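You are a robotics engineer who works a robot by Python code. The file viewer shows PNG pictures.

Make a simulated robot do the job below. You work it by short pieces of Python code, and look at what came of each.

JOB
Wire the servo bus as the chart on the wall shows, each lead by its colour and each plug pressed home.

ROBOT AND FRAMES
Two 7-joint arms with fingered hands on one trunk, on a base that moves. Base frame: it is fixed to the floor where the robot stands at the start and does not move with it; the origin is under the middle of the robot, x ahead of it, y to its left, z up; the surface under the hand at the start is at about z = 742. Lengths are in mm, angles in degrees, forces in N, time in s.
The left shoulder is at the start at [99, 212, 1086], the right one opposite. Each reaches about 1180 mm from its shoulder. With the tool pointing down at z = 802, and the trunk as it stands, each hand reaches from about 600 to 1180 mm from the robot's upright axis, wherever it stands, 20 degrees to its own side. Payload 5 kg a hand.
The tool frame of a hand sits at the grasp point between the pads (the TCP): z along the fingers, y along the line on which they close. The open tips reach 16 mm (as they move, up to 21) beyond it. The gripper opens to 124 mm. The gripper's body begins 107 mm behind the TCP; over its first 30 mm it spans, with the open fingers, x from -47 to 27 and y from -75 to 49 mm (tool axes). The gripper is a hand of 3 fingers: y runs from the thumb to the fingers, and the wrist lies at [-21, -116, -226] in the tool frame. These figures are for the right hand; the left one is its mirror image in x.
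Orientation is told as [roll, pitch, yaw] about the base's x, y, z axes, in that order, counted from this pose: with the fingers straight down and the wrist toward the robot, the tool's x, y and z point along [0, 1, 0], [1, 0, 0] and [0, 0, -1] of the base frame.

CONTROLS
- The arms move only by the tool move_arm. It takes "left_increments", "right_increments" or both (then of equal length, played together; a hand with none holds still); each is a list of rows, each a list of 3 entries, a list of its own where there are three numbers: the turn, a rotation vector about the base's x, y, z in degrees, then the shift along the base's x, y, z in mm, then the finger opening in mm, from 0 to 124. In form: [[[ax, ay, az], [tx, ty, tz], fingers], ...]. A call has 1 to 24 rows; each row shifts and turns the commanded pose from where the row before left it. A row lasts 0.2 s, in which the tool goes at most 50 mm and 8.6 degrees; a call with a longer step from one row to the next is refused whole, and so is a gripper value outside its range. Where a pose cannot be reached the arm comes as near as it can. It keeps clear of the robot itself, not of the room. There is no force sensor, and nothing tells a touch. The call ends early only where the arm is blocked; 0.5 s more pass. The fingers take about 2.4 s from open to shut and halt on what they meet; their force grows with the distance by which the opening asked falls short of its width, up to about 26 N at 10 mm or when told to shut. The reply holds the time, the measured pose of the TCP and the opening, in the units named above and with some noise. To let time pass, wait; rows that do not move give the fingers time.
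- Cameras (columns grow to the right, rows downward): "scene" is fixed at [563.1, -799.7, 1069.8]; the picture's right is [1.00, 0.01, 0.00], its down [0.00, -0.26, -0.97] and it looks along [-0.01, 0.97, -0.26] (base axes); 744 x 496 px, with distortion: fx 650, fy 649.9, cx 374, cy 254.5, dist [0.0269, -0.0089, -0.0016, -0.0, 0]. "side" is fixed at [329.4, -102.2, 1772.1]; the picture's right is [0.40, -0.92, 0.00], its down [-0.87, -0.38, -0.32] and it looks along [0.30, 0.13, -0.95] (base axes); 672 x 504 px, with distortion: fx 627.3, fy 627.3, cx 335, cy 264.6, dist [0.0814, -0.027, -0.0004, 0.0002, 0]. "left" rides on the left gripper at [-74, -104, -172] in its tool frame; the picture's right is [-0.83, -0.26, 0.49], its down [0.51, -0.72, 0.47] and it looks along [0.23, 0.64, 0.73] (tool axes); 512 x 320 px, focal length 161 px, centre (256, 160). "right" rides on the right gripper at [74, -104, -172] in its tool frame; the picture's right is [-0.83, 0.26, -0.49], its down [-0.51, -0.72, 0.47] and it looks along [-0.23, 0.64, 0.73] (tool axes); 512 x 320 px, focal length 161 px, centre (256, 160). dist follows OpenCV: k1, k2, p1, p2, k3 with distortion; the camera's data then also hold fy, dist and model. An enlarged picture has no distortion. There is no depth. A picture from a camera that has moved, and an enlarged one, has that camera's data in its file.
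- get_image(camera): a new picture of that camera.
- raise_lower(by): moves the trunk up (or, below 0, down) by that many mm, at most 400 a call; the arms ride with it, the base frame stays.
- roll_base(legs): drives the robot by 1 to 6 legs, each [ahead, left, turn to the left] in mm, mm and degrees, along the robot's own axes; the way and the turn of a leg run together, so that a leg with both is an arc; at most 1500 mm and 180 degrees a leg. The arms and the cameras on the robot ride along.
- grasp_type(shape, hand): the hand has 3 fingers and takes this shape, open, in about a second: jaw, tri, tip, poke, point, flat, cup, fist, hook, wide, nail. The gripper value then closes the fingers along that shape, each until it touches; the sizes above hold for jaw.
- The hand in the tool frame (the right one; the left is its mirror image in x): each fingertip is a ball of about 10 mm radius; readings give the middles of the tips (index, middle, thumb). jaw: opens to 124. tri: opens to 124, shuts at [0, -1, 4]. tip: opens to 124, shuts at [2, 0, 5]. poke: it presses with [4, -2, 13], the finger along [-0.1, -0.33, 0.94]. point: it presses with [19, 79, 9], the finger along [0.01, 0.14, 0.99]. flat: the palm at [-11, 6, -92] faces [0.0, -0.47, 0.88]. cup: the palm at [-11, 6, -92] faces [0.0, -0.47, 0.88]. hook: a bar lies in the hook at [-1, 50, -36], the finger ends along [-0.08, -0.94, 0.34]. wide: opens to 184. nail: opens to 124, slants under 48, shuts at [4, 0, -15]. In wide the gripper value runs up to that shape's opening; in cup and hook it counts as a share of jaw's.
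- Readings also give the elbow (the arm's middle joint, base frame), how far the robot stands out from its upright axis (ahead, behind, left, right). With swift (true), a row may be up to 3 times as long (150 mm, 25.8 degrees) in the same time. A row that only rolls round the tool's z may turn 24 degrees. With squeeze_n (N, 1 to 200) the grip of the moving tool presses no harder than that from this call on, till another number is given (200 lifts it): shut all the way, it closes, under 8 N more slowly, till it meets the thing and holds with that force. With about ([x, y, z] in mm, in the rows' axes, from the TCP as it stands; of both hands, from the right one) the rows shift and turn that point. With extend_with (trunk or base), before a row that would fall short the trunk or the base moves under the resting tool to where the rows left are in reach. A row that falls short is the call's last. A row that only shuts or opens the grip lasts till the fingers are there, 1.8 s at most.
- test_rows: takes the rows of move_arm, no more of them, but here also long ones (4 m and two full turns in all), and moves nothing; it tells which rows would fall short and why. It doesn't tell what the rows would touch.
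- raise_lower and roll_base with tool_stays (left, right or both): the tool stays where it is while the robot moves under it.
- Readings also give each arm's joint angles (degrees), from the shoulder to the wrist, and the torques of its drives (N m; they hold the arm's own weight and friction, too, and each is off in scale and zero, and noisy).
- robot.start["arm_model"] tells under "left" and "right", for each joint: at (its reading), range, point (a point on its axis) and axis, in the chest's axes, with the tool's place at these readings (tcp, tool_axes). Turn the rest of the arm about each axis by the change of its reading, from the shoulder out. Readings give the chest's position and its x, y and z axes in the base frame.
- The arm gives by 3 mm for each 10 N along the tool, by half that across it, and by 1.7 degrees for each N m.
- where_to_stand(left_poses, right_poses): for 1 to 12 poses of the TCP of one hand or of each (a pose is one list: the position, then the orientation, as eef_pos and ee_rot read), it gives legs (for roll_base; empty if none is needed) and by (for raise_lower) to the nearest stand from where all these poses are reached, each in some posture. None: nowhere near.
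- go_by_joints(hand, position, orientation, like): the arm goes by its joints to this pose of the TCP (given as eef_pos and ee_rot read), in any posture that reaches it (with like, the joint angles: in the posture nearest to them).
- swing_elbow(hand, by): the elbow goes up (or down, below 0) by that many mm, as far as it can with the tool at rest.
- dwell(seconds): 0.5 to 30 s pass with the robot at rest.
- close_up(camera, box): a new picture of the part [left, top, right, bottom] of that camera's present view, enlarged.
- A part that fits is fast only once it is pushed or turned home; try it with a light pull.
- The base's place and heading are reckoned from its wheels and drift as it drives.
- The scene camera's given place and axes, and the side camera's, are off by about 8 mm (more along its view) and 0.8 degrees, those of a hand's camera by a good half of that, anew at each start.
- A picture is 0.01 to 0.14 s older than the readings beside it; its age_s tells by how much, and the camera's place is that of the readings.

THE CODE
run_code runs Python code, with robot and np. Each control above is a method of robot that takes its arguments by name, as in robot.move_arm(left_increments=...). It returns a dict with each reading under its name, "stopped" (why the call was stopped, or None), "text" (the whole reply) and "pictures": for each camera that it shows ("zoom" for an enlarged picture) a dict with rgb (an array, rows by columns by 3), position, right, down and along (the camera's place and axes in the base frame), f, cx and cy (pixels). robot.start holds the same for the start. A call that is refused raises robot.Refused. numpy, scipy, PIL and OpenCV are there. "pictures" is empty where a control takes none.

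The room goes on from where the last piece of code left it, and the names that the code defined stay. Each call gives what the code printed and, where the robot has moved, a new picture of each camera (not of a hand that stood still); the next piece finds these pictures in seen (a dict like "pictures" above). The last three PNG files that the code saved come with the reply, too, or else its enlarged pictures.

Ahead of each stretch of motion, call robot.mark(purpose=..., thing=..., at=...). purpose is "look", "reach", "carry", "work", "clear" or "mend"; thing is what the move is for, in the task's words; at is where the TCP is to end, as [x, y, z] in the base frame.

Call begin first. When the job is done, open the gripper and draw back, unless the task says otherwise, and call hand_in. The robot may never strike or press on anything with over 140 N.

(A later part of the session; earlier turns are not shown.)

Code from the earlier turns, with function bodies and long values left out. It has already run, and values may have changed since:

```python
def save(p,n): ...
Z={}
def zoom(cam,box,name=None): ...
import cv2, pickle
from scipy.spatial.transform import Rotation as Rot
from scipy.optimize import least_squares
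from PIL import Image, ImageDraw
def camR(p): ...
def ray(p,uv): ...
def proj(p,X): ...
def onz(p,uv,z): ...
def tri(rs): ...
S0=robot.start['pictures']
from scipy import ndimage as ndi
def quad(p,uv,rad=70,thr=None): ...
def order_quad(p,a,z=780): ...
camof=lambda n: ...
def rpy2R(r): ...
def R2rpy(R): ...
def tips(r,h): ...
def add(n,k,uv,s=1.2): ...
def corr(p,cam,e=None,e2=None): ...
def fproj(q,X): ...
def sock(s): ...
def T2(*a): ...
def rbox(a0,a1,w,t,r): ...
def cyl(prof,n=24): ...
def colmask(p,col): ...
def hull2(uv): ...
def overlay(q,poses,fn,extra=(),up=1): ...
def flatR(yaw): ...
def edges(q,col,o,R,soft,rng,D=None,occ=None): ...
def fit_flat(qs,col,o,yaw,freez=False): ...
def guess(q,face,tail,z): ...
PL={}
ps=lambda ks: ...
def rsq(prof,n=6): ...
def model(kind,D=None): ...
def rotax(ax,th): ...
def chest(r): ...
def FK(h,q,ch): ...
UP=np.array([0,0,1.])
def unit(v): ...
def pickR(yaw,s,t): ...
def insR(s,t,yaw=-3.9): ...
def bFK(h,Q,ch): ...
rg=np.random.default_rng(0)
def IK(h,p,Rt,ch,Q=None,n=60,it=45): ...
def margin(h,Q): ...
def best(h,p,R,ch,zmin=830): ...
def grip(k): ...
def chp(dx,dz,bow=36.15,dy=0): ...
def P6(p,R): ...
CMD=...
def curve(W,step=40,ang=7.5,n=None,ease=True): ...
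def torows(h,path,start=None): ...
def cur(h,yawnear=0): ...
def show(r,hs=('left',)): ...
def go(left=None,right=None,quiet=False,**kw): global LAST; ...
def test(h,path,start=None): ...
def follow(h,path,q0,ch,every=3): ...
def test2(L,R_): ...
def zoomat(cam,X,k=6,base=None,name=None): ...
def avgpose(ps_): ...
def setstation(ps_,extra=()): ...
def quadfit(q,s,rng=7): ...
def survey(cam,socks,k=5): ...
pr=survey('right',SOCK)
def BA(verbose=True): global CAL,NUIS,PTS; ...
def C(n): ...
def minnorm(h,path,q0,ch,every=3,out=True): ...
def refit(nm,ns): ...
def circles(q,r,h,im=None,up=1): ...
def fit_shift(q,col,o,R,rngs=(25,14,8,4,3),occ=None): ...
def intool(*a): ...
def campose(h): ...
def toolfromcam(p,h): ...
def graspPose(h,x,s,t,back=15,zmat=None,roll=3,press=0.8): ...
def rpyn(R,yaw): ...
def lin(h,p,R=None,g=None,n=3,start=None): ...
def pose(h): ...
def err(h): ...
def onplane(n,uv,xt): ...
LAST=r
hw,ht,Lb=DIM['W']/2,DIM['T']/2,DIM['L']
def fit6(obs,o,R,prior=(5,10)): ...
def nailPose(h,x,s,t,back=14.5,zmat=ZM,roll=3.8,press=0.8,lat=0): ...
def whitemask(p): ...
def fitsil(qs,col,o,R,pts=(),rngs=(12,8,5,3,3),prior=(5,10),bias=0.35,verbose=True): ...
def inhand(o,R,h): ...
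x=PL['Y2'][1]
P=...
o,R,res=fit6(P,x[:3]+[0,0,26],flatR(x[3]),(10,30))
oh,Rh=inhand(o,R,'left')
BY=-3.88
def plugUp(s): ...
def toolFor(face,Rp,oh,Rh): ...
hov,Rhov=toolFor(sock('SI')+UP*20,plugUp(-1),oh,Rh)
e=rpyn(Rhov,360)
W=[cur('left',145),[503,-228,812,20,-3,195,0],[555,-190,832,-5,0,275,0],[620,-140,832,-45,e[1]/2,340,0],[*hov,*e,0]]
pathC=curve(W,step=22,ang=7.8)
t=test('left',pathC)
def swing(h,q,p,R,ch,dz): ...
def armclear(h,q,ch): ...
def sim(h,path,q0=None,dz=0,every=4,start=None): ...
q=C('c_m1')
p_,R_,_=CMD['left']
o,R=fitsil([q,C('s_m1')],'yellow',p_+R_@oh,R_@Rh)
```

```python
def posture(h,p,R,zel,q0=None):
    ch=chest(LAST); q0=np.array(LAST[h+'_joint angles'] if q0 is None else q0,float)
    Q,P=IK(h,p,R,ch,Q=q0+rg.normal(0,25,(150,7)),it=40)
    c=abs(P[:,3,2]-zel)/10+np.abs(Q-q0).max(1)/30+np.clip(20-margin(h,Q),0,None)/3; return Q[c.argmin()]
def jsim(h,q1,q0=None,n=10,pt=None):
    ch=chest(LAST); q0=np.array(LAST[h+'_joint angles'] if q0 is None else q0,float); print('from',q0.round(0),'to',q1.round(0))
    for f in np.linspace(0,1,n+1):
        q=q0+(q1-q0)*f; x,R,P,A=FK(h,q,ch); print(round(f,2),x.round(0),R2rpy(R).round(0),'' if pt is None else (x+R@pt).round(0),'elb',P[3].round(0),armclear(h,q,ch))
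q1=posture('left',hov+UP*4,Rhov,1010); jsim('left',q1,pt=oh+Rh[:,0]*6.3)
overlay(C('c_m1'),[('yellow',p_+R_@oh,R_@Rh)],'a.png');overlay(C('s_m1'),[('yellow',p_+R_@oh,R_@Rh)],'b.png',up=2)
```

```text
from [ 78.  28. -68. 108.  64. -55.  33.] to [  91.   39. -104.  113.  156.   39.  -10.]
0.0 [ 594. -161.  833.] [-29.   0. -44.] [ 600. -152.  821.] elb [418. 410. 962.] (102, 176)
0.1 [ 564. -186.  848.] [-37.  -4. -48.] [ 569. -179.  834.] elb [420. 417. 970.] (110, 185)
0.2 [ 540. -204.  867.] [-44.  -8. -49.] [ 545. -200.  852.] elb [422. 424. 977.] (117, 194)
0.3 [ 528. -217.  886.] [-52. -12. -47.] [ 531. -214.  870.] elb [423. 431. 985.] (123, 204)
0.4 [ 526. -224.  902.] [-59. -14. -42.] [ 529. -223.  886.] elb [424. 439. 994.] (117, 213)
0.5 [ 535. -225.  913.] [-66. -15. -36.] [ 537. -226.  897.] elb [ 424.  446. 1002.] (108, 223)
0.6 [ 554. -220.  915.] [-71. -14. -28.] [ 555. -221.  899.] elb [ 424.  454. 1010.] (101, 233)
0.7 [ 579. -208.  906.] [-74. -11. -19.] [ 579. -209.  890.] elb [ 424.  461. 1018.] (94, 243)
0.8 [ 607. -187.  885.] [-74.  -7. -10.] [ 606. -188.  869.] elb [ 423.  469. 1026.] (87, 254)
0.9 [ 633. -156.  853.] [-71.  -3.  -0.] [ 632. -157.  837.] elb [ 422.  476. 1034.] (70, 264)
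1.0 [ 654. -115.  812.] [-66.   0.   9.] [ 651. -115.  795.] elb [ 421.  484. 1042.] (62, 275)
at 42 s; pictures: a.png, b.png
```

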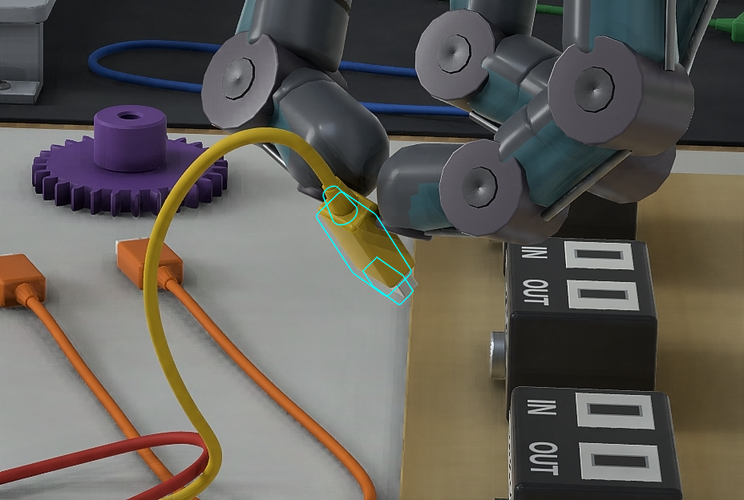

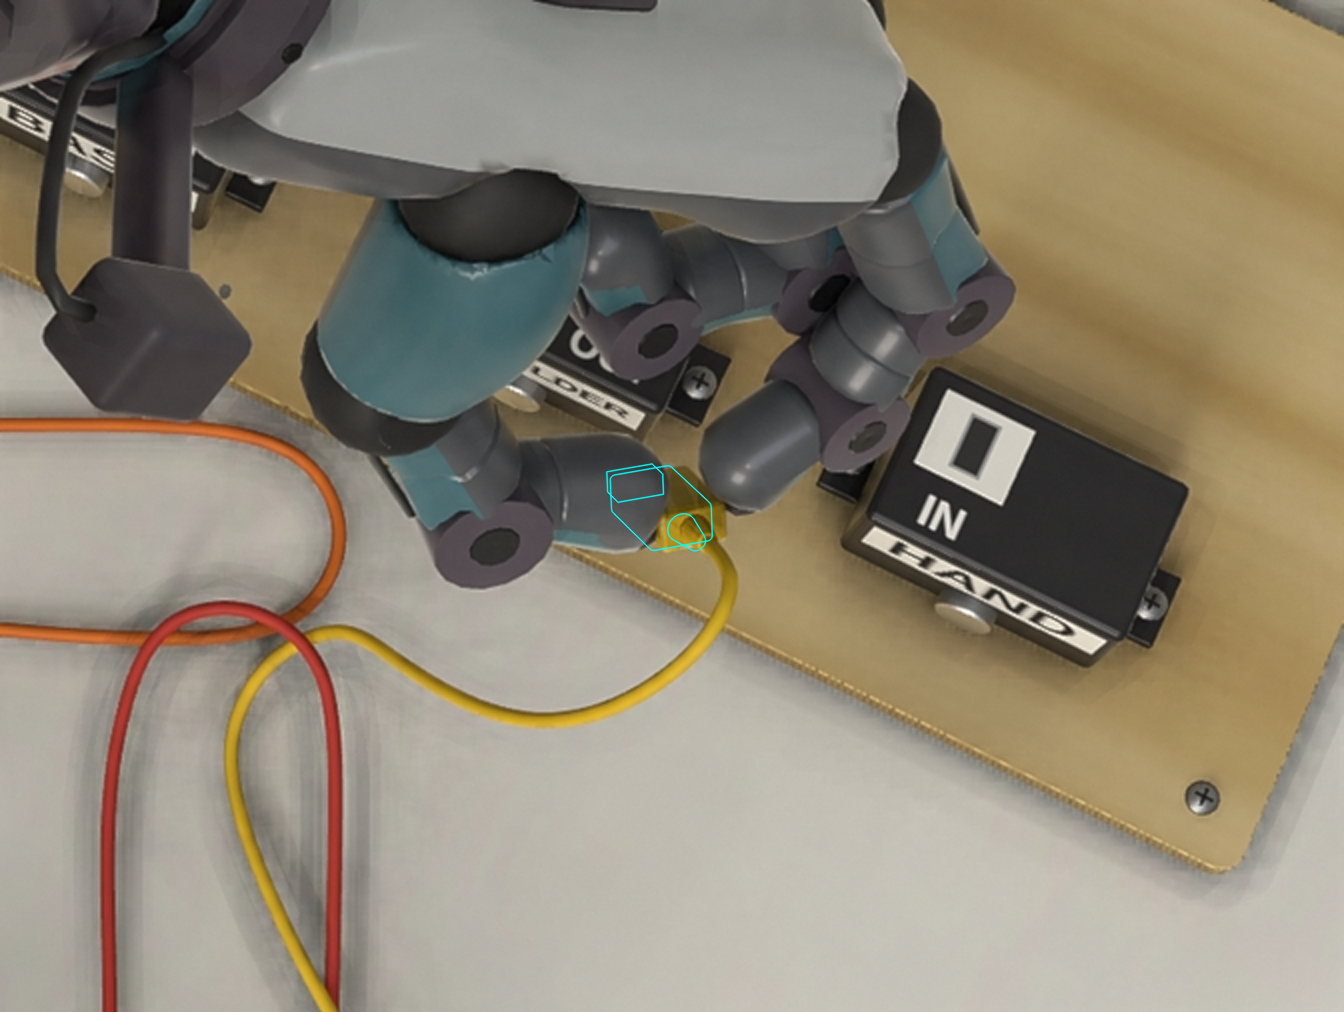

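```python
def endq(h,path,q0=None):
    ch=chest(LAST); q=np.array(LAST[h+'_joint angles'] if q0 is None else q0,float)
    for p,R,g in path:
        Q,P=IK(h,p,R,ch,Q=q,it=25)
        if len(Q)==0: return None
        q=Q[0]
    return q
def posture(h,path,zel,q0=None):
    ch=chest(LAST); q=endq(h,path,q0); p,R,_=path[-1]; dz=zel-FK(h,q,ch)[2][3,2]
    return swing(h,q,p,R,ch,dz) if abs(dz)>3 else q
for zel in(930,980):
    q1=posture('left',pathC[24:]+[(hov+UP*4,Rhov,0)],zel); jsim('left',q1,pt=oh+Rh[:,0]*6.3,n=5)
```

```text
from [ 78.  28. -68. 108.  64. -55.  33.] to [ 68.  39. -76. 113. -10. -33. 138.]
0.0 [ 594. -161.  833.] [-29.   0. -44.] [ 600. -152.  821.] elb [418. 410. 962.] (102, 176)
0.2 [ 624. -151.  811.] [-32.   0. -28.] [ 627. -142.  798.] elb [402. 425. 953.] (93, 192)
0.4 [ 649. -141.  800.] [-37.  -1. -14.] [ 648. -132.  786.] elb [386. 440. 946.] (86, 210)
0.6 [ 663. -131.  798.] [-45.  -2.  -3.] [ 662. -124.  783.] elb [368. 454. 940.] (77, 230)
0.8 [ 665. -122.  803.] [-55.  -2.   5.] [ 663. -119.  787.] elb [351. 469. 935.] (56, 252)
1.0 [ 654. -115.  812.] [-66.   0.   9.] [ 651. -115.  795.] elb [333. 483. 932.] (37, 275)
from [ 78.  28. -68. 108.  64. -55.  33.] to [ 78.  40. -88. 113. -17. -35. 153.]
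0.0 [ 594. -161.  833.] [-29.   0. -44.] [ 600. -152.  821.] elb [418. 410. 962.] (102, 176)
0.2 [ 627. -149.  807.] [-30.   1. -27.] [ 629. -139.  794.] elb [411. 426. 965.] (105, 193)
0.4 [ 654. -137.  795.] [-35.  -1. -12.] [ 654. -128.  782.] elb [403. 442. 968.] (106, 211)
0.6 [ 670. -128.  795.] [-44.  -3.  -1.] [ 668. -121.  780.] elb [394. 458. 972.] (88, 231)
0.8 [ 670. -121.  802.] [-54.  -3.   6.] [ 668. -117.  787.] elb [384. 474. 976.] (66, 252)
1.0 [ 654. -115.  812.] [-66.   0.   9.] [ 651. -115.  795.] elb [375. 490. 981.] (48, 275)
at 42 s; pictures: none, as the robot has not moved
```

```python
qa=sim('left',pathC[24:29]); sim('left',pathC[29:],q0=qa,dz=130,start=pathC[28])
go(left=pathC[24:29])
r=robot.swing_elbow(hand='left',by=130); LAST=r; show(r)
go(left=pathC[29:])
def look(X,tag,h='left',k=6):
    zoomat('scene',X,k,name='c_'+tag); zoomat('side',X,k,name='s_'+tag)
    o='right' if h=='left' else 'left'
look(sock('SI')+UP*18,'i1',k=8); zoomat('left',sock('SI')+UP*12,6,name='l_i1')
```

```text
0 [ 601. -155.  832.] [ 75.  30. -66. 109.  61. -53.  40.] elb [402. 421. 950.] wr [ 596.   27. 1010.] (90, 182)
4 [ 628. -134.  830.] [ 60.  32. -55. 113.  43. -44.  67.] elb [318. 440. 886.] wr [556.  73. 958.] (26, 225)
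worst (table, wall, joint) [ 26. 182.  31.]
swung [ 85.  39. -85. 113.  32. -30.  97.] [ 405.  486. 1017.]
0 [ 636. -129.  825.] [ 77.  39. -79. 113.  23. -31. 104.] elb [374. 487. 976.] wr [542.  79. 939.] (87, 239)
3 [ 654. -115.  808.] [ 56.  35. -62. 113.   0. -32. 119.] elb [282. 460. 876.] wr [506.  78. 882.] (17, 275)
worst (table, wall, joint) [ 17. 239.  31.]
left t 43.6 [ 627.7 -135.5  831.4] [-50.0, 0.1, -12.7] err [-0.72 -1.69  1.83] [ 0.09 -0.15 -0.26] w 4.4 [[-6.1, 12.2, -13.4], [12.4, -4.3, -66.4], [-2.9, -13.8, -15.7]]
   q [60.4, 31.8, -55.1, 112.7, 42.9, -43.9, 66.3] elbow [318.3, 438.9, 884.5] tq [28.16, 1.43, 15.52, 8.37, -0.07, 1.18, -0.64]
left t 45.3 [ 628.8 -134.7  830.4] [-50.0, 0.1, -12.6] err [ 0.38 -0.89  0.83] [ 0.09 -0.15 -0.16] w 0.1 [[-7.1, 5.2, -13.4], [13.5, -4.0, -68.1], [-1.8, -9.1, -16.3]]
   q [84.0, 38.9, -84.6, 112.6, 32.2, -30.0, 95.7] elbow [406.1, 486.1, 1015.7] tq [33.7, 2.06, 18.5, 4.68, -0.39, 0.91, -0.7]
STOPPED stopped in row 4 (left hand): the arm was blocked; the commanded pose is now the measured one
left t 46.7 [ 651.1 -118.6  812.7] [-63.0, 0.4, 5.3] err [-2.88 -3.12  5.19] [ 2.52  0.35 -3.83] w 0.1 [[-7.1, 5.2, -13.4], [12.6, -3.2, -69.3], [-1.8, -9.1, -16.3]]
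   q [60.6, 36.5, -65.2, 112.8, 6.6, -31.4, 114.6] elbow [303.1, 469.2, 899.0] tq [26.04, 2.96, 15.43, 8.11, -0.56, 0.81, -0.7]
STOPPED stopped in row 4 (left hand): the arm was blocked; the commanded pose is now the measured one
at 47 s; pictures: scene, left, side, 182_zoom.png, 184_zoom.png, 186_zoom.png
```

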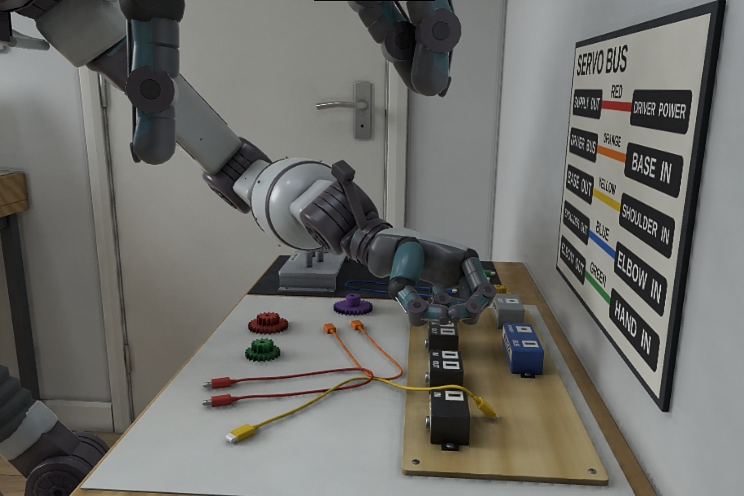

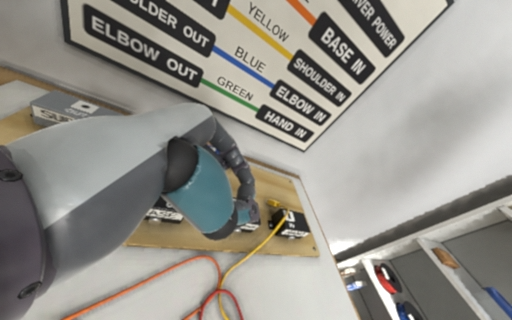

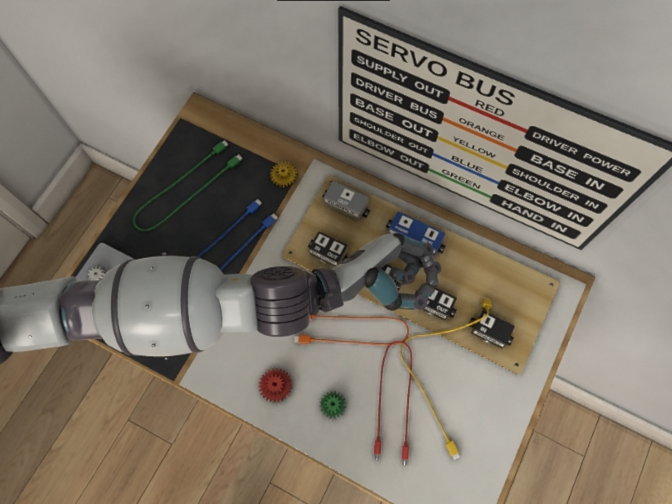

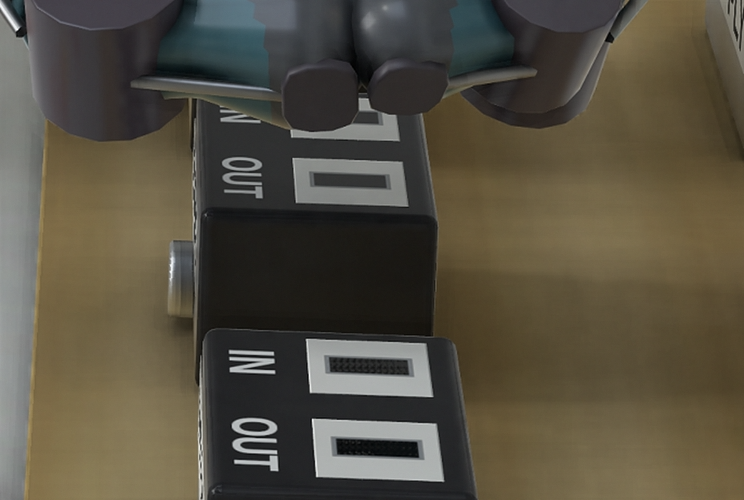

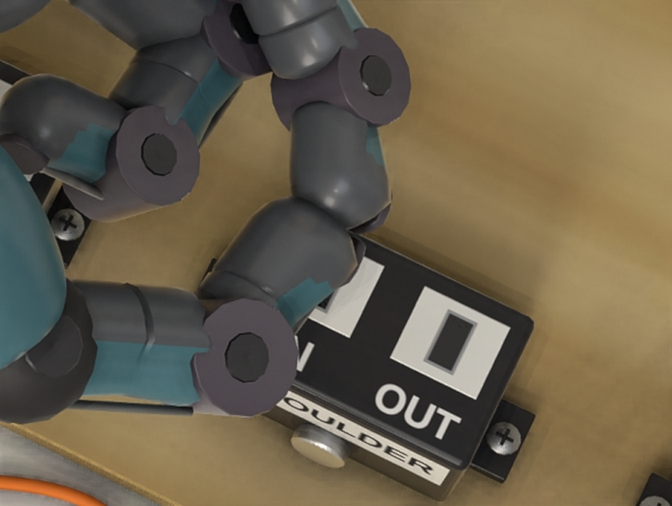

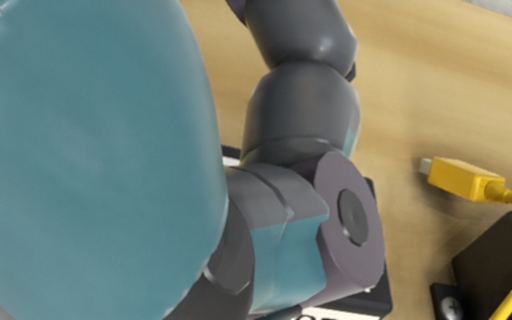

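```python
print(LAST['text'])
CMD['left']=[np.array(LAST['left_eef_pos']),rpy2R(LAST['left_ee_rot']),0]
zoom('scene',[230,190,410,310],'c_b1'); zoom('side',[20,220,260,400],'s_b1'); zoom('side',[440,270,540,350],'s_b2')
print(FK('left',LAST['left_joint angles'],chest(LAST))[2])
```

```text
t: 46.7
left_eef_pos: [651.1, -118.6, 812.7]
left_ee_rot: [-63.0, 0.4, 5.3]
left_gripper_width: 0.1
left_shape: nail
left_fingertips: [[-7.1, 5.2, -13.4], [12.6, -3.2, -69.3], [-1.8, -9.1, -16.3]]
left_joint angles: [60.6, 36.5, -65.2, 112.8, 6.6, -31.4, 114.6]
left_joint torques: [26.04, 2.96, 15.43, 8.11, -0.56, 0.81, -0.7]
left_elbow: [303.1, 469.2, 899.0]
right_eef_pos: [520.6, -450.1, 1059.5]
right_ee_rot: [0.2, -15.1, 5.0]
right_gripper_width: 123.7
right_shape: jaw
right_fingertips: [[9.3, 71.2, 4.1], [-16.5, 72.0, 4.5], [-0.2, -72.0, 2.2]]
right_joint angles: [8.2, 56.6, 43.3, 138.9, 63.2, -76.6, 19.1]
right_joint torques: [9.44, 26.63, 11.63, 5.25, -0.35, 1.08, 0.15]
right_elbow: [18.6, -625.5, 994.0]
left joints allow a turn about the tool's z of: [360.0, -130.0]
trunk travel left (down, up): [-425.0, 138.0]
robot x, y, heading: [-0.2, 1.4, -0.1]
stands out: [710.0, 262.0, 558.0, 716.0]
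chest position: [56.4, -0.5, 1240.0]
chest axes: [[0.884, 0.0001, -0.4676], [-0.0001, 1.0, 0.0001], [0.4676, 0.0, 0.884]]
stopped in row 4 (left hand): the arm was blocked; the commanded pose is now the measured one
[[  74.07  127.4  1230.66]
 [  74.06  211.2  1230.67]
 [ 136.43  296.6  1133.59]
 [ 305.08  469.6   898.93]
 [ 388.69  351.53  880.78]
 [ 516.7    80.34  896.44]
 [ 553.15   44.43  876.3 ]]
at 47 s; pictures: 188_zoom.png, 189_zoom.png, 190_zoom.png
```

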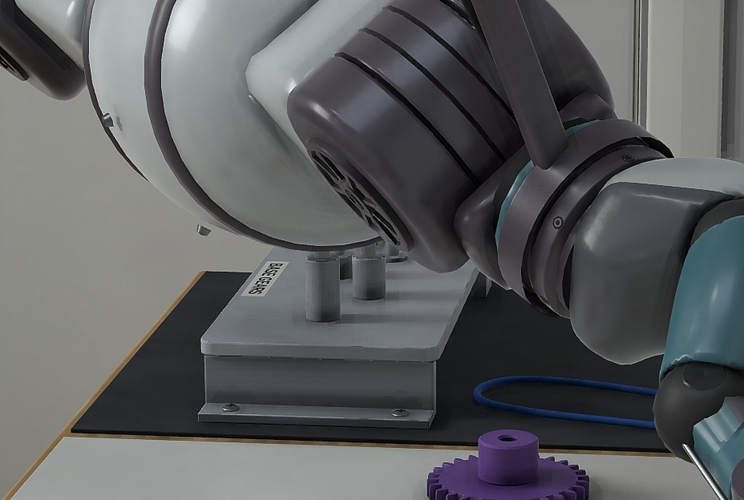

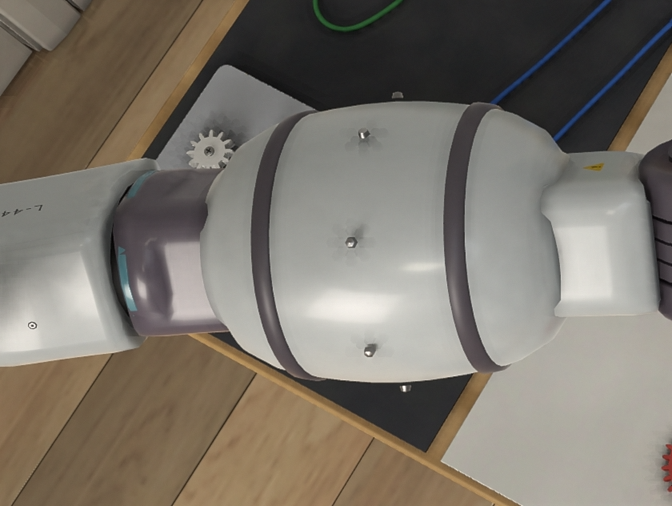

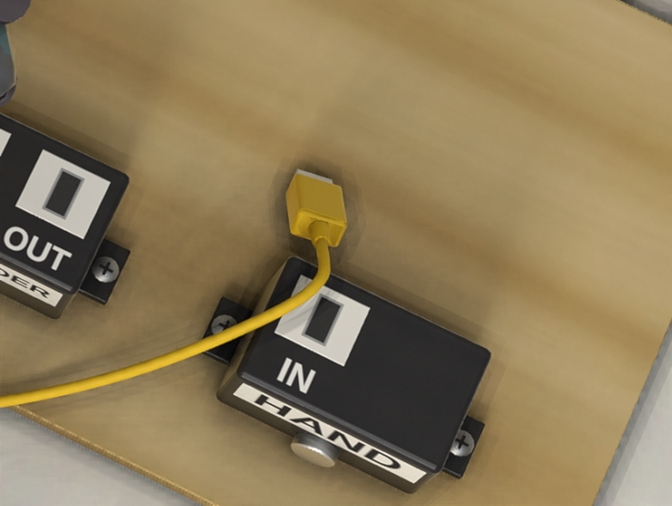

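```python
sd=corr(S0['side'],'side'); sc=corr(S0['scene'],'scene')
for a_,b_ in(((165,305),(310,246)),((127,289),(305,246)),((149,289),(320,242))): print(tri([ray(sd,a_),ray(sc,b_)]))
print('peg',T2('c_o',(33,27),'s_b1',(340,240))[0], 'purple',tri([ray(sd,(260,300)),ray(C('c_o'),(160,232))]))
zoom('scene',[440,375,524,431],'c_d1'); zoom('side',[462,285,518,327],'s_d1'); zoomat('left',[688,-195,760],7,name='l_d1')
```

```text
(array([456.74, 261.52, 809.78]), [0.16628793821882287, 0.16628793821890936])
(array([449.29, 333.57, 794.19]), [8.847923385295498, 8.847923385295495])
(array([470.25, 297.9 , 808.19]), [0.31782848774414063, 0.3178284877440675])
peg [455.65 295.03 809.64] purple (array([532.79, 139.  , 763.93]), [0.5343308716084931, 0.5343308716089529])
at 47 s; pictures: 191_zoom.png, 192_zoom.png, 194_zoom.png
```

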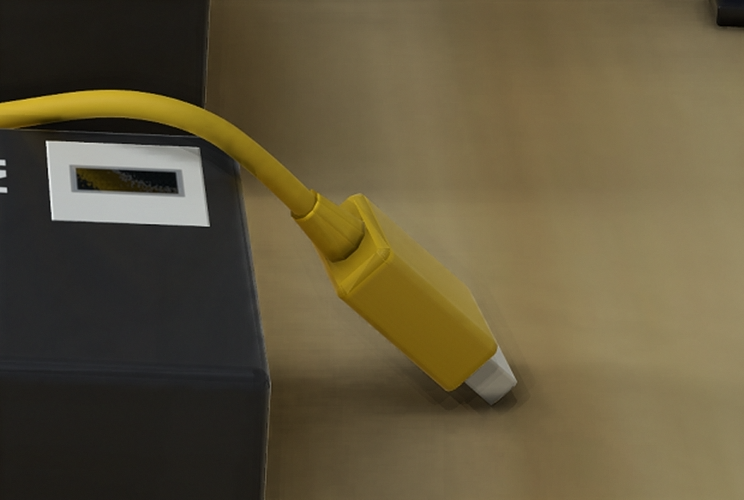

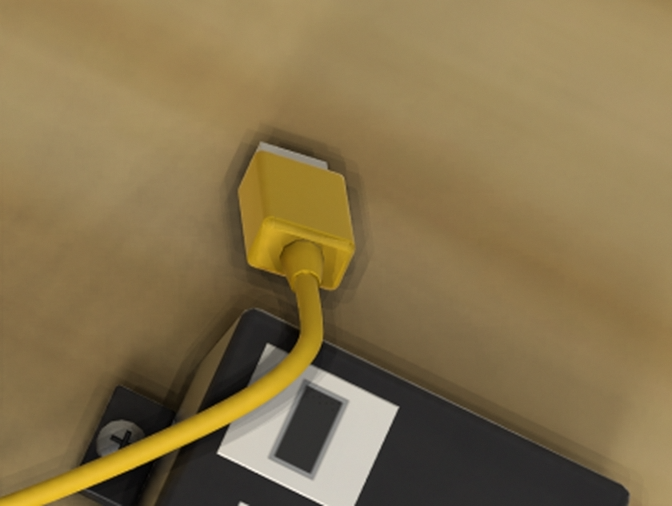

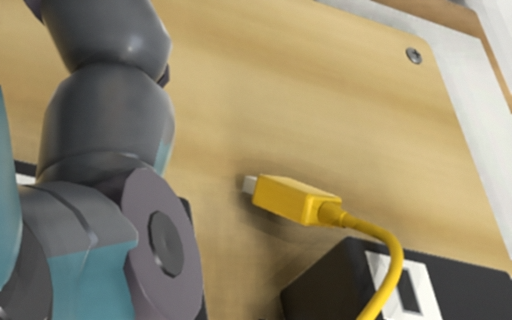

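```python
def armclear(h,q,ch):
    P=FK(h,q,ch)[2]; pts_=np.r_[np.linspace(P[2],P[3],6),np.linspace(P[4],P[5],14)]
    r=np.r_[np.full(6,55),[50,50,60,68,70,70,70,68,60,50,45,45,48,48]]
    def boxd(lo,hi): return np.linalg.norm(np.maximum(np.maximum(np.array(lo)-pts_,pts_-np.array(hi)),0),axis=1)-r
    d=np.min([boxd([335,-400,600],[830,540,765]),boxd([400,190,700],[520,450,812]),boxd([600,-270,700],[780,130,812])],0)
    return round(d.min()),round((824+0.068*pts_[:,1]-pts_[:,0]-r).min())
boot=T2('c_d1',(305,205),'s_d1',(304,283),'l_d1',(345,219)); tp=T2('c_d1',(506,385),'l_d1',(246,184)); print(boot,tp)
a=unit(tp[0]-boot[0]); w=unit(np.cross(UP,a)); R=np.array([a,w,np.cross(a,w)]).T; o=tp[0]-a*6.3
o,R=fitsil([C('c_d1'),C('s_d1')],'yellow',o,R,rngs=(25,18,12,8,5,3)); print(o,Rot.from_matrix(R).as_euler('xyz',degrees=True))
for n,f,u in(('c_d1','a.png',1),('s_d1','b.png',1),('l_d1','c.png',2)): overlay(C(n),[('yellow',o,R)],f,up=u)
print('box corner',onz(C('s_d1'),(250,309),777.7),onz(C('s_d1'),(628,490),777.7))
```

```text
(array([ 665.36, -208.43,  771.62]), [0.2630047622641012, 0.32382463045743737, 0.33416541574999264]) (array([ 690.05, -201.81,  746.22]), [0.4832941420491728, 0.48329414204946125])
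n [89, 72] med 0.48 sd [0.11 0.07 0.13 0.59 0.36 0.64]
[ 684.05 -204.19  752.55] [ 4.13 44.73 15.73]
box corner [ 656.99 -202.61  777.7 ] [ 653.49 -256.92  777.7 ]
at 47 s; pictures: a.png, b.png, c.png
```

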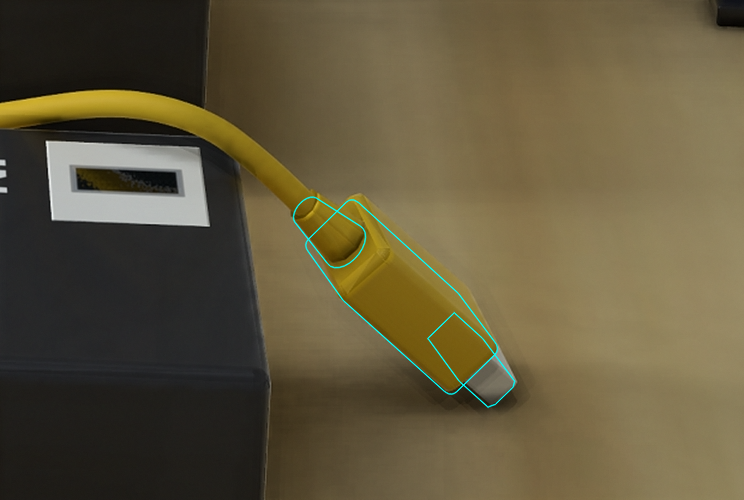

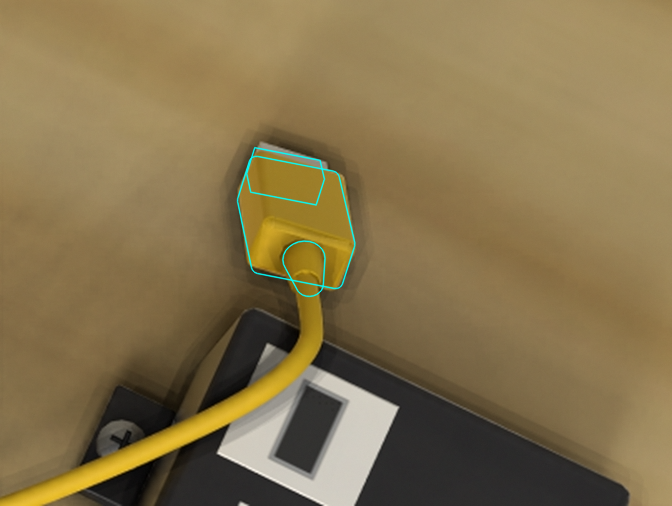

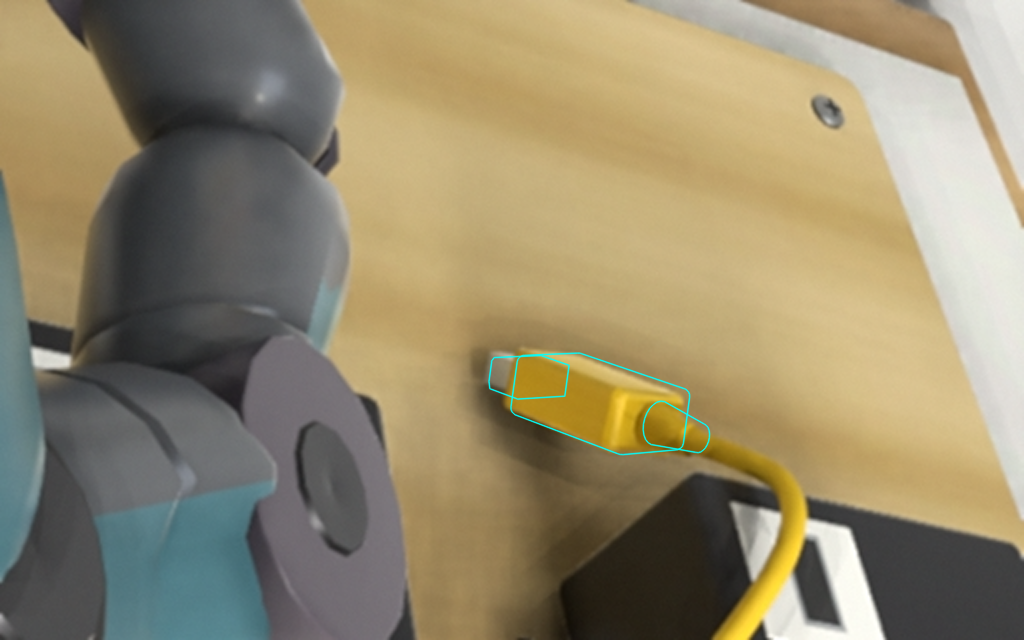

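```python
k=0.35
def cor(sa,sw,st_): return (-k if sa>0 else -Lb+k,sw*(hw-k),st_*(ht-k))
c,s_=C('c_d1'),C('s_d1')
P=[(c,cor(-1,1,1),(358,195)),(c,cor(-1,-1,1),(388,250)),(c,cor(-1,-1,-1),(340,295)),(c,cor(1,-1,-1),(450,391)),(c,cor(1,-1,1),(497,349)),(c,(-27.3,0,0),(305,205)),
(s_,cor(-1,1,1),(268,219)),(s_,cor(-1,-1,1),(352,243)),(s_,cor(-1,1,-1),(250,265)),(s_,cor(-1,-1,-1),(336,288)),(s_,cor(1,1,1),(257,153)),(s_,cor(1,-1,1),(344,175))]
o,R,res=fit6(P,o,R); print(o,Rot.from_matrix(R).as_euler('xyz',degrees=True),res)
PY2=(o,R)
def padPose(h,o,R,t,back=15.5,toff=0.0):
    """deep pad pinch (tip shape) across the width; t = angle from the plug's top toward its back; natural side"""
    s=-1 if h=='left' else 1; a,w,tt=R.T; y=s*w; z=-np.cos(np.radians(t))*tt+np.sin(np.radians(t))*a; Rt=np.array([np.cross(y,z),y,z]).T
    mid=np.array([-0.8*(-s),-0.5,4.6]); return o-a*back+tt*toff-Rt@mid,Rt
def fingers_tip(h,g):
    """spheres (centre, radius) along the thumb and index in the tool frame, tip shape, opening g"""
    m=1 if h=='left' else -1; d=(g-24.7)/2; S=[]
    for A,B,r0,r1 in(((-1.8*m,20.7+d,4.9),(-2*m,29.5+d*.8,-12.6),9.6,12.5),((0.5*m,-23.2-d,3.5),(-2*m,-32.5-d*.8,-21.2),11,16),((-2*m,29.5+d*.8,-12.6),(-3*m,43+d*.4,-45),11,13),((-2*m,-32.5-d*.8,-21.2),(-3*m,-52-d*.4,-48),14,17)):
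        for f in np.linspace(0,1,6): S.append((np.array(A)*(1-f)+np.array(B)*f,r0+(r1-r0)*f**3))
    return S
Rb=flatR(BY)
def boxgap(X,r,c0,lo,hi):
    u=(X-c0)@Rb; return np.linalg.norm(np.maximum(np.maximum(np.array(lo)-u,u-np.array(hi)),0))-r
for t in(55,65,70,75):
    p_,R_=padPose('left',o,R,t)
    g=[boxgap(p_+R_@c_,r,sock('HI'),(-26,-42,-31),(12.2,13.5,0)) for c_,r in fingers_tip('left',20)]
    g2=[boxgap(p_+R_@c_,r,sock('SO'),(-26,-14,-31),(12.2,42,0)) for c_,r in fingers_tip('left',20)]
    print(t,p_,R2rpy(R_),'gap',np.round(min(g),1),np.round(min(g2),1),'ball z',[(p_+R_@fingers_tip('left',20)[i][0])[2].round(1) for i in(0,6)])
```

```text
[ 684.32 -204.54  752.87] [ 5.68 44.9  12.83] [-2.46 -1.21 -0.08 -0.34 -0.12 -2.01  0.41  2.72  1.13  1.95  1.06 -0.23 -0.09  1.88  0.9   0.85  0.38  0.27 -0.9   0.18  0.65 -1.26 -2.77 -0.69]
55 [ 673.74 -207.79  768.43] [  9.96   4.02 -81.19] gap 6.2 10.0 ball z [np.float64(762.0), np.float64(766.5)]
65 [ 672.93 -207.91  768.36] [ 19.96   4.02 -81.19] gap 3.4 9.6 ball z [np.float64(761.9), np.float64(766.7)]
70 [ 672.54 -207.97  768.27] [ 24.96   4.02 -81.19] gap 2.1 9.5 ball z [np.float64(761.8), np.float64(766.8)]
75 [ 672.16 -208.02  768.15] [ 29.96   4.02 -81.19] gap 0.3 9.4 ball z [np.float64(761.7), np.float64(766.8)]
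at 47 s; pictures: none, as the robot has not moved
```

```python
def gripramp(path,g0,g1,rate=11):
    return [(p,R,max(g1,g0-rate*(i+1)) if g1<g0 else min(g1,g0+rate*(i+1))) for i,(p,R,g) in enumerate(path)]
tcp,Rg=padPose('left',*PY2,68); e=R2rpy(Rg); pre=tcp-Rg[:,2]*22+UP*6
W=[cur('left',0),[660,-160,835,-25,2,-35,0],[*(pre+UP*12+[-3,3,0]),e[0]-4,e[1],e[2]+4,0],[*pre,*e,0]]
pth=gripramp(curve(W,step=30,ang=8),116,20); print(len(pth))
sim('left',pth); t=test('left',pth); print(t)
if 'fall short' not in t:
    robot.mark(purpose='mend',thing='yellow lead plug',at=tcp.round(0).tolist())
    r=robot.grasp_type(shape='tip',hand='left'); LAST=r; show(r)
    go(left=pth)
    zoomat('scene',tcp+UP*5,7,name='c_d2'); zoomat('left',tcp,6,name='l_d2')
    for n,f,u in(('c_d2','a.png',1),('l_d2','b.png',2)):
        q=C(n); Image.fromarray(circles(q,LAST,'left',overlay(q,[('yellow',*PY2)],None,up=u),u)).save(f)
```

```text
17
0 [ 652. -122.  816.] [ 66.  38. -70. 112.  13. -32. 111.] elb [333. 476. 926.] wr [531.  80. 912.] (25, 251)
4 [ 658. -145.  832.] [100.  34. -97. 107.  49. -31.  83.] elb [ 468.  450. 1098.] wr [609.  43. 997.] (137, 170)
8 [ 660. -168.  834.] [ 116.   23. -111.  101.   69.  -33.   53.] elb [ 527.  367. 1205.] wr [ 641.  -31. 1047.] (187, 133)
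12 [ 661. -193.  822.] [ 122.   14. -116.   99.   64.  -37.   37.] elb [ 547.  292. 1247.] wr [ 619. -101. 1056.] (196, 150)
16 [ 664. -211.  795.] [ 121.   10. -120.  101.   45.  -36.   31.] elb [ 551.  261. 1239.] wr [ 582. -122. 1018.] (159, 172)
worst (table, wall, joint) [ 25. 133.  27.]
every row is in reach
left fingertips at the last pose, as now bent (base frame): [[654.0, -219.0, 805.0], [650.0, -214.0, 864.0], [655.0, -204.0, 810.0]]
left t 47.6 [ 651.  -118.7  812.9] [-63.2, 0.3, 5.4] err [-0.1 -0.1  0.2] [-0.19 -0.12  0.1 ] w 112.1 [[-0.4, 64.5, 5.4], [13.2, -4.5, -58.2], [-0.3, -69.2, 2.3]]
   q [60.6, 36.4, -65.1, 112.8, 6.6, -31.4, 114.6] elbow [305.1, 471.5, 901.4] tq [25.41, 2.78, 15.33, 8.16, -0.62, 0.92, -0.66]
left t 51.6 [ 664.5 -211.5  794.9] [22.9, 3.7, -81.2] err [ 0.07 -0.83  0.38] [-0.33  0.01 -0.01] w 18.5 [[-1.7, 18.7, 4.8], [13.8, -3.7, -57.3], [0.0, -20.4, 4.0]]
   q [119.1, 10.8, -118.0, 100.6, 45.3, -37.2, 28.3] elbow [551.2, 269.8, 1224.2] tq [41.17, -1.43, 19.53, -2.83, -0.53, -0.01, -0.5]
at 52 s; pictures: scene, left, side, a.png, b.png
```

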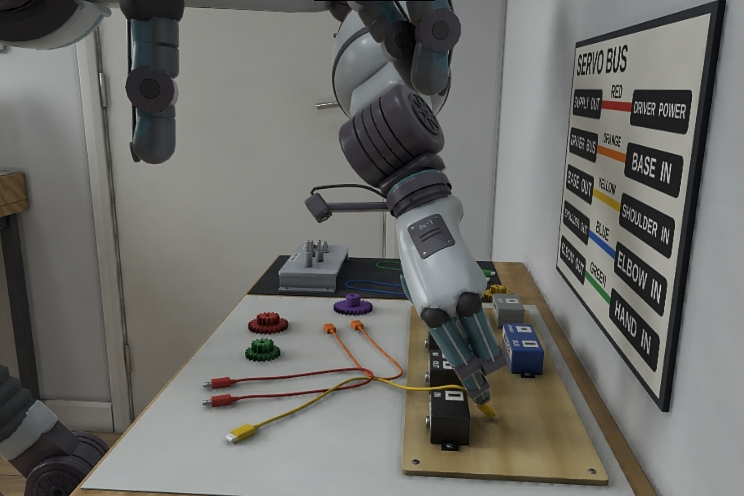

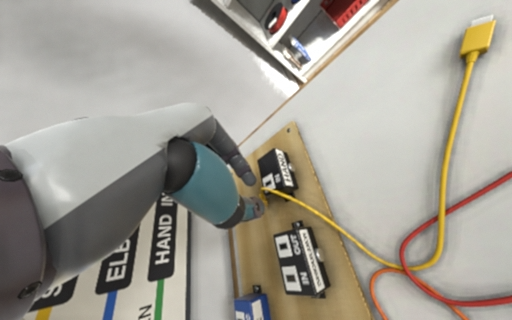

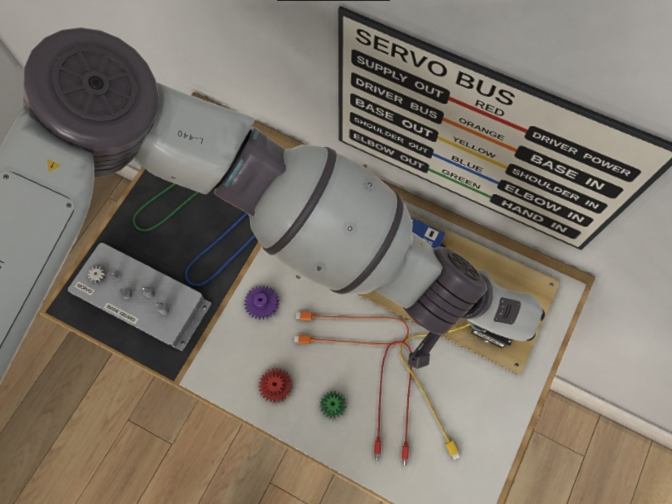

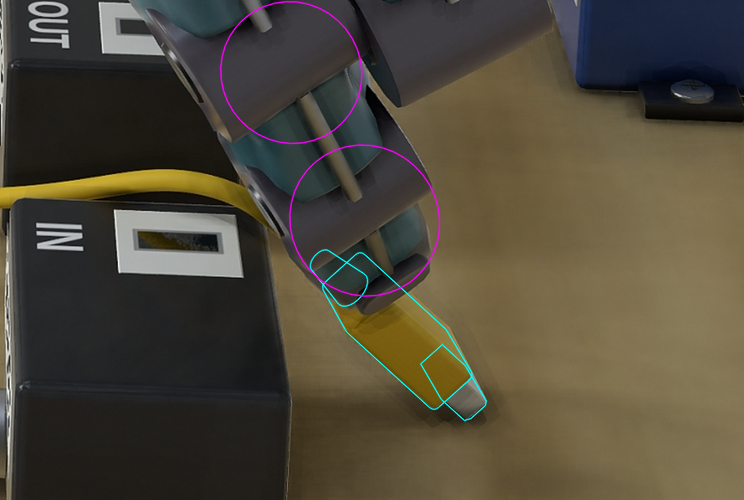

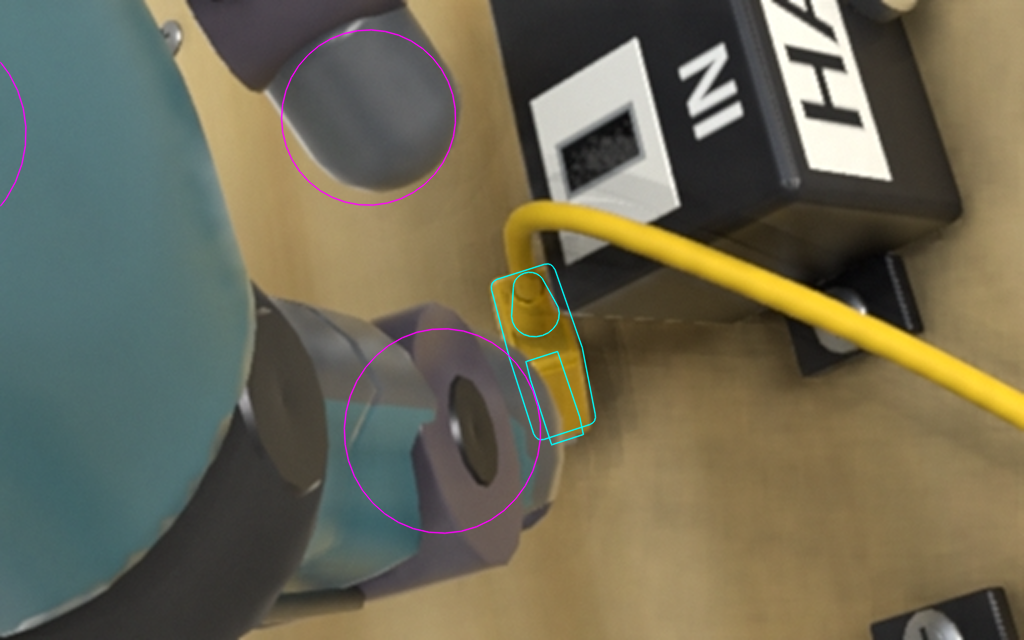

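```python
go(left=lin('left',tcp,Rg,21,n=4)+[(tcp,Rg,0)],squeeze_n=15)
zoomat('left',tcp,6,name='l_d3')
robot.mark(purpose='carry',thing='yellow lead plug',at=[651,-115,815])
go(left=lin('left',tcp+[0,3,45],n=4))
zoomat('scene',tcp+UP*38,7,name='c_d4'); zoomat('left',CMD['left'][0],6,name='l_d4')
o,R=PY2
for n,f,u in(('c_d4','a.png',1),('l_d4','b.png',2)):
    q=C(n); Image.fromarray(circles(q,LAST,'left',overlay(q,[('yellow',o+[0,3,45],R)],None,up=u),u)).save(f)
```

```text
left t 54.0 [ 673.1 -205.9  769.7] [22.7, 3.9, -81.2] err [0.4  2.05 1.39] [-0.16  0.24  0.  ] w 6.0 [[-2.6, 13.1, 6.1], [12.8, -5.2, -62.7], [-0.2, -13.9, 2.8]]
   q [116.7, 10.7, -118.5, 98.1, 43.9, -35.8, 27.5] elbow [547.7, 272.3, 1201.5] tq [41.19, -2.82, 18.94, -2.55, -0.38, 0.02, -0.53]
left t 55.3 [ 671.3 -205.1  814.5] [22.7, 3.9, -81.3] err [-1.4  -0.15  1.19] [-0.16  0.24 -0.1 ] w 5.8 [[-2.6, 13.1, 6.1], [13.4, -2.4, -71.9], [-0.1, -14.3, 3.7]]
   q [121.0, 11.6, -117.7, 101.1, 48.1, -36.7, 26.6] elbow [549.9, 276.1, 1242.2] tq [42.82, -2.21, 19.64, -3.34, -0.43, 0.01, -0.6]
at 55 s; pictures: scene, left, side, a.png, b.png
```

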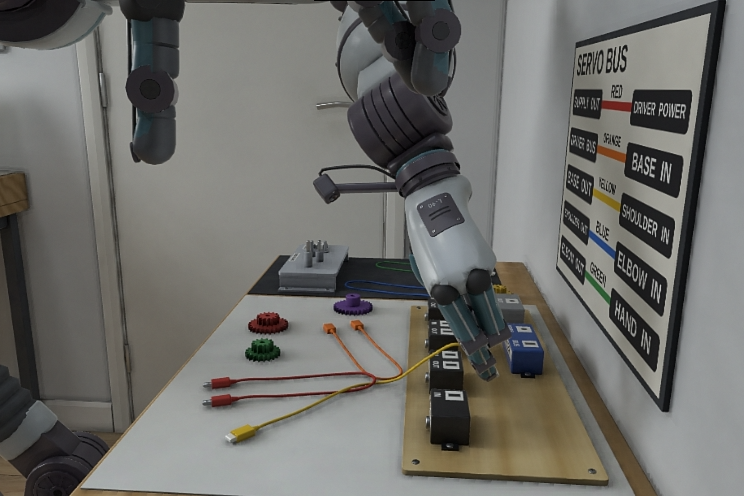

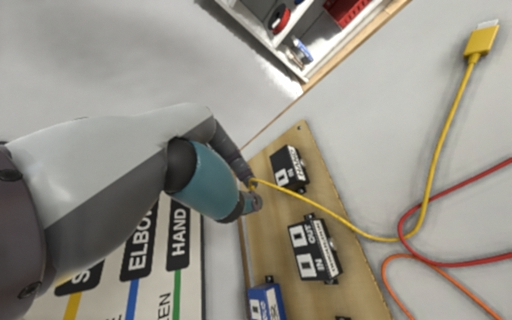

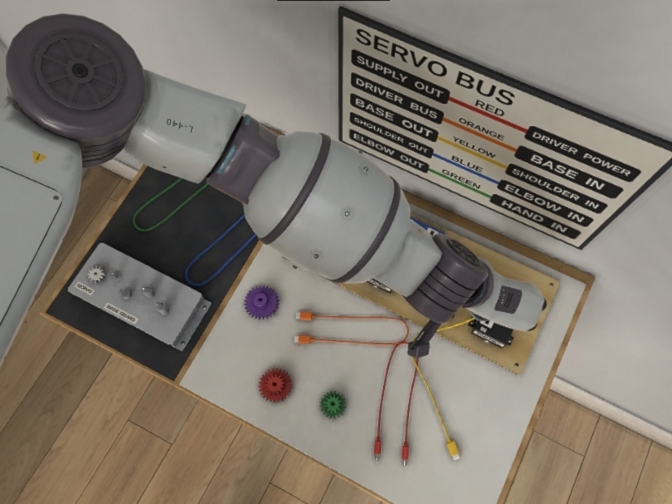

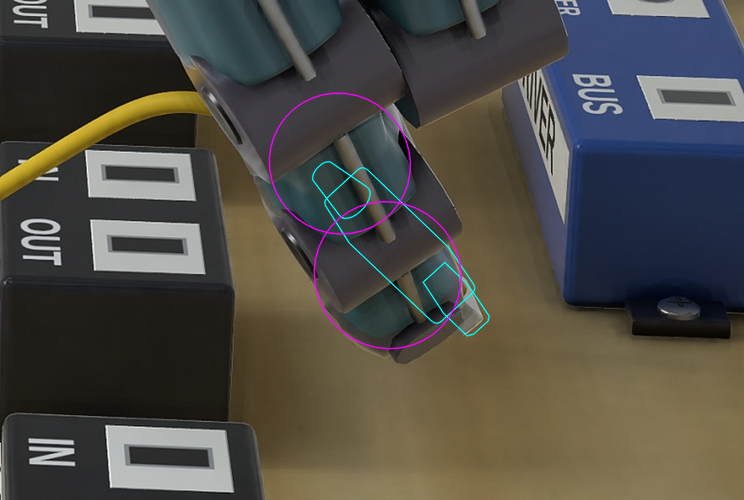

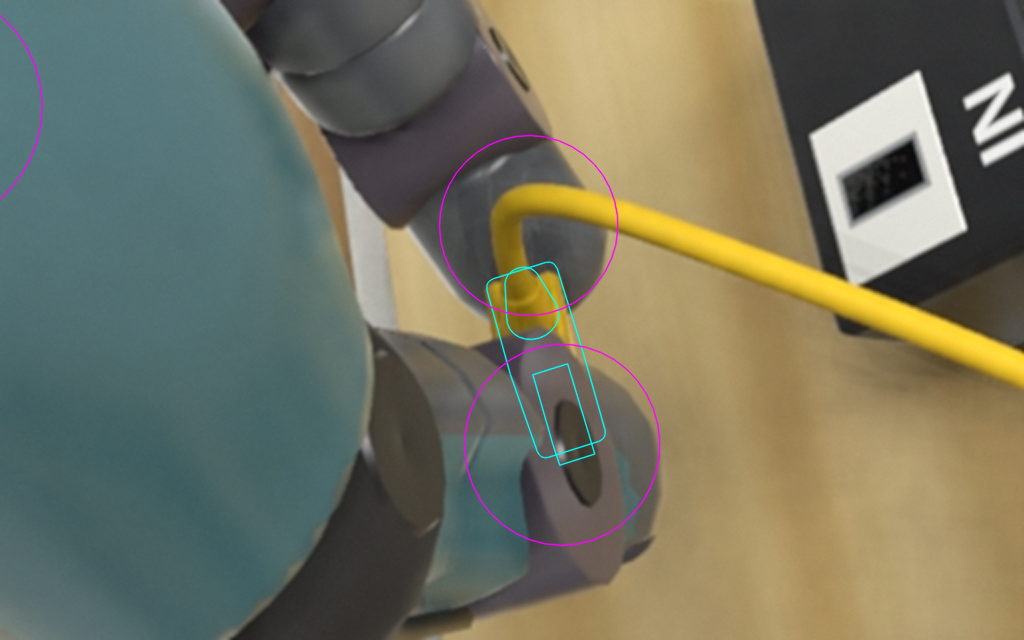

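```python
oh=(o-tcp)@Rg; Rh=Rg.T@R
hov,Rhov=toolFor(sock('SI')+UP*20,plugUp(-1),oh,Rh); print(hov,R2rpy(Rhov))
W=[cur('left',-80),[658,-150,826,-5,1,-35,0],[*hov,*R2rpy(Rhov),0]]
pth=curve(W,step=20,ang=7.8); print(len(pth)); sim('left',pth); t=test('left',pth); print(t)
if 'fall short' not in t:
    go(left=pth)
    def views(X,tag,h='left',k=8):
        zoomat('scene',X,k,name='c_'+tag); zoomat('side',X,k,name='s_'+tag); zoomat(h,X,6,name=h[0]+'_'+tag)
    views(sock('SI')+UP*18,'i1')
    p_,R_,_=CMD['left']
    for n,f,u in(('c_i1','a.png',1),('s_i1','b.png',1),('l_i1','c.png',2)):
        q=C(n); Image.fromarray(circles(q,LAST,'left',overlay(q,[('yellow',p_+R_@oh,R_@Rh)],None,[sock('SI')],up=u),u)).save(f)
```

```text
[ 652.02 -112.63  817.17] [-22.     0.    -3.88]
13
0 [ 671. -201.  815.] [ 121.   12. -117.  101.   49.  -39.   29.] elb [ 549.  280. 1238.] wr [ 591. -115. 1041.] (181, 167)
4 [ 663. -171.  824.] [ 117.   18. -110.  104.   52.  -47.   50.] elb [ 539.  327. 1208.] wr [ 597.  -85. 1055.] (195, 169)
8 [ 656. -140.  825.] [ 109.   26. -103.  109.   44.  -54.   77.] elb [ 514.  387. 1156.] wr [ 582.  -36. 1045.] (186, 191)
12 [ 652. -113.  817.] [100.  31. -97. 115.  30. -61. 103.] elb [ 478.  431. 1095.] wr [ 544.   -1. 1018.] (162, 232)
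worst (table, wall, joint) [162. 166.  29.]
every row is in reach
left fingertips at the last pose, as now bent (base frame): [[665.0, -118.0, 814.0], [652.0, -73.0, 879.0], [638.0, -113.0, 814.0]]
left t 58.4 [ 652.6 -113.4  817.9] [-22.1, -0.3, -3.9] err [ 0.58 -0.77  0.73] [-0.12 -0.29 -0.02] w 5.6 [[-2.6, 13.1, 6.1], [13.4, -2.4, -71.9], [-0.8, -14.0, 3.7]]
   q [99.3, 31.5, -96.7, 114.8, 29.0, -61.2, 102.4] elbow [477.3, 430.4, 1089.3] tq [37.49, -1.93, 19.16, 1.73, -0.93, -0.06, -0.66]
at 58 s; pictures: scene, left, side, a.png, b.png, c.png
```

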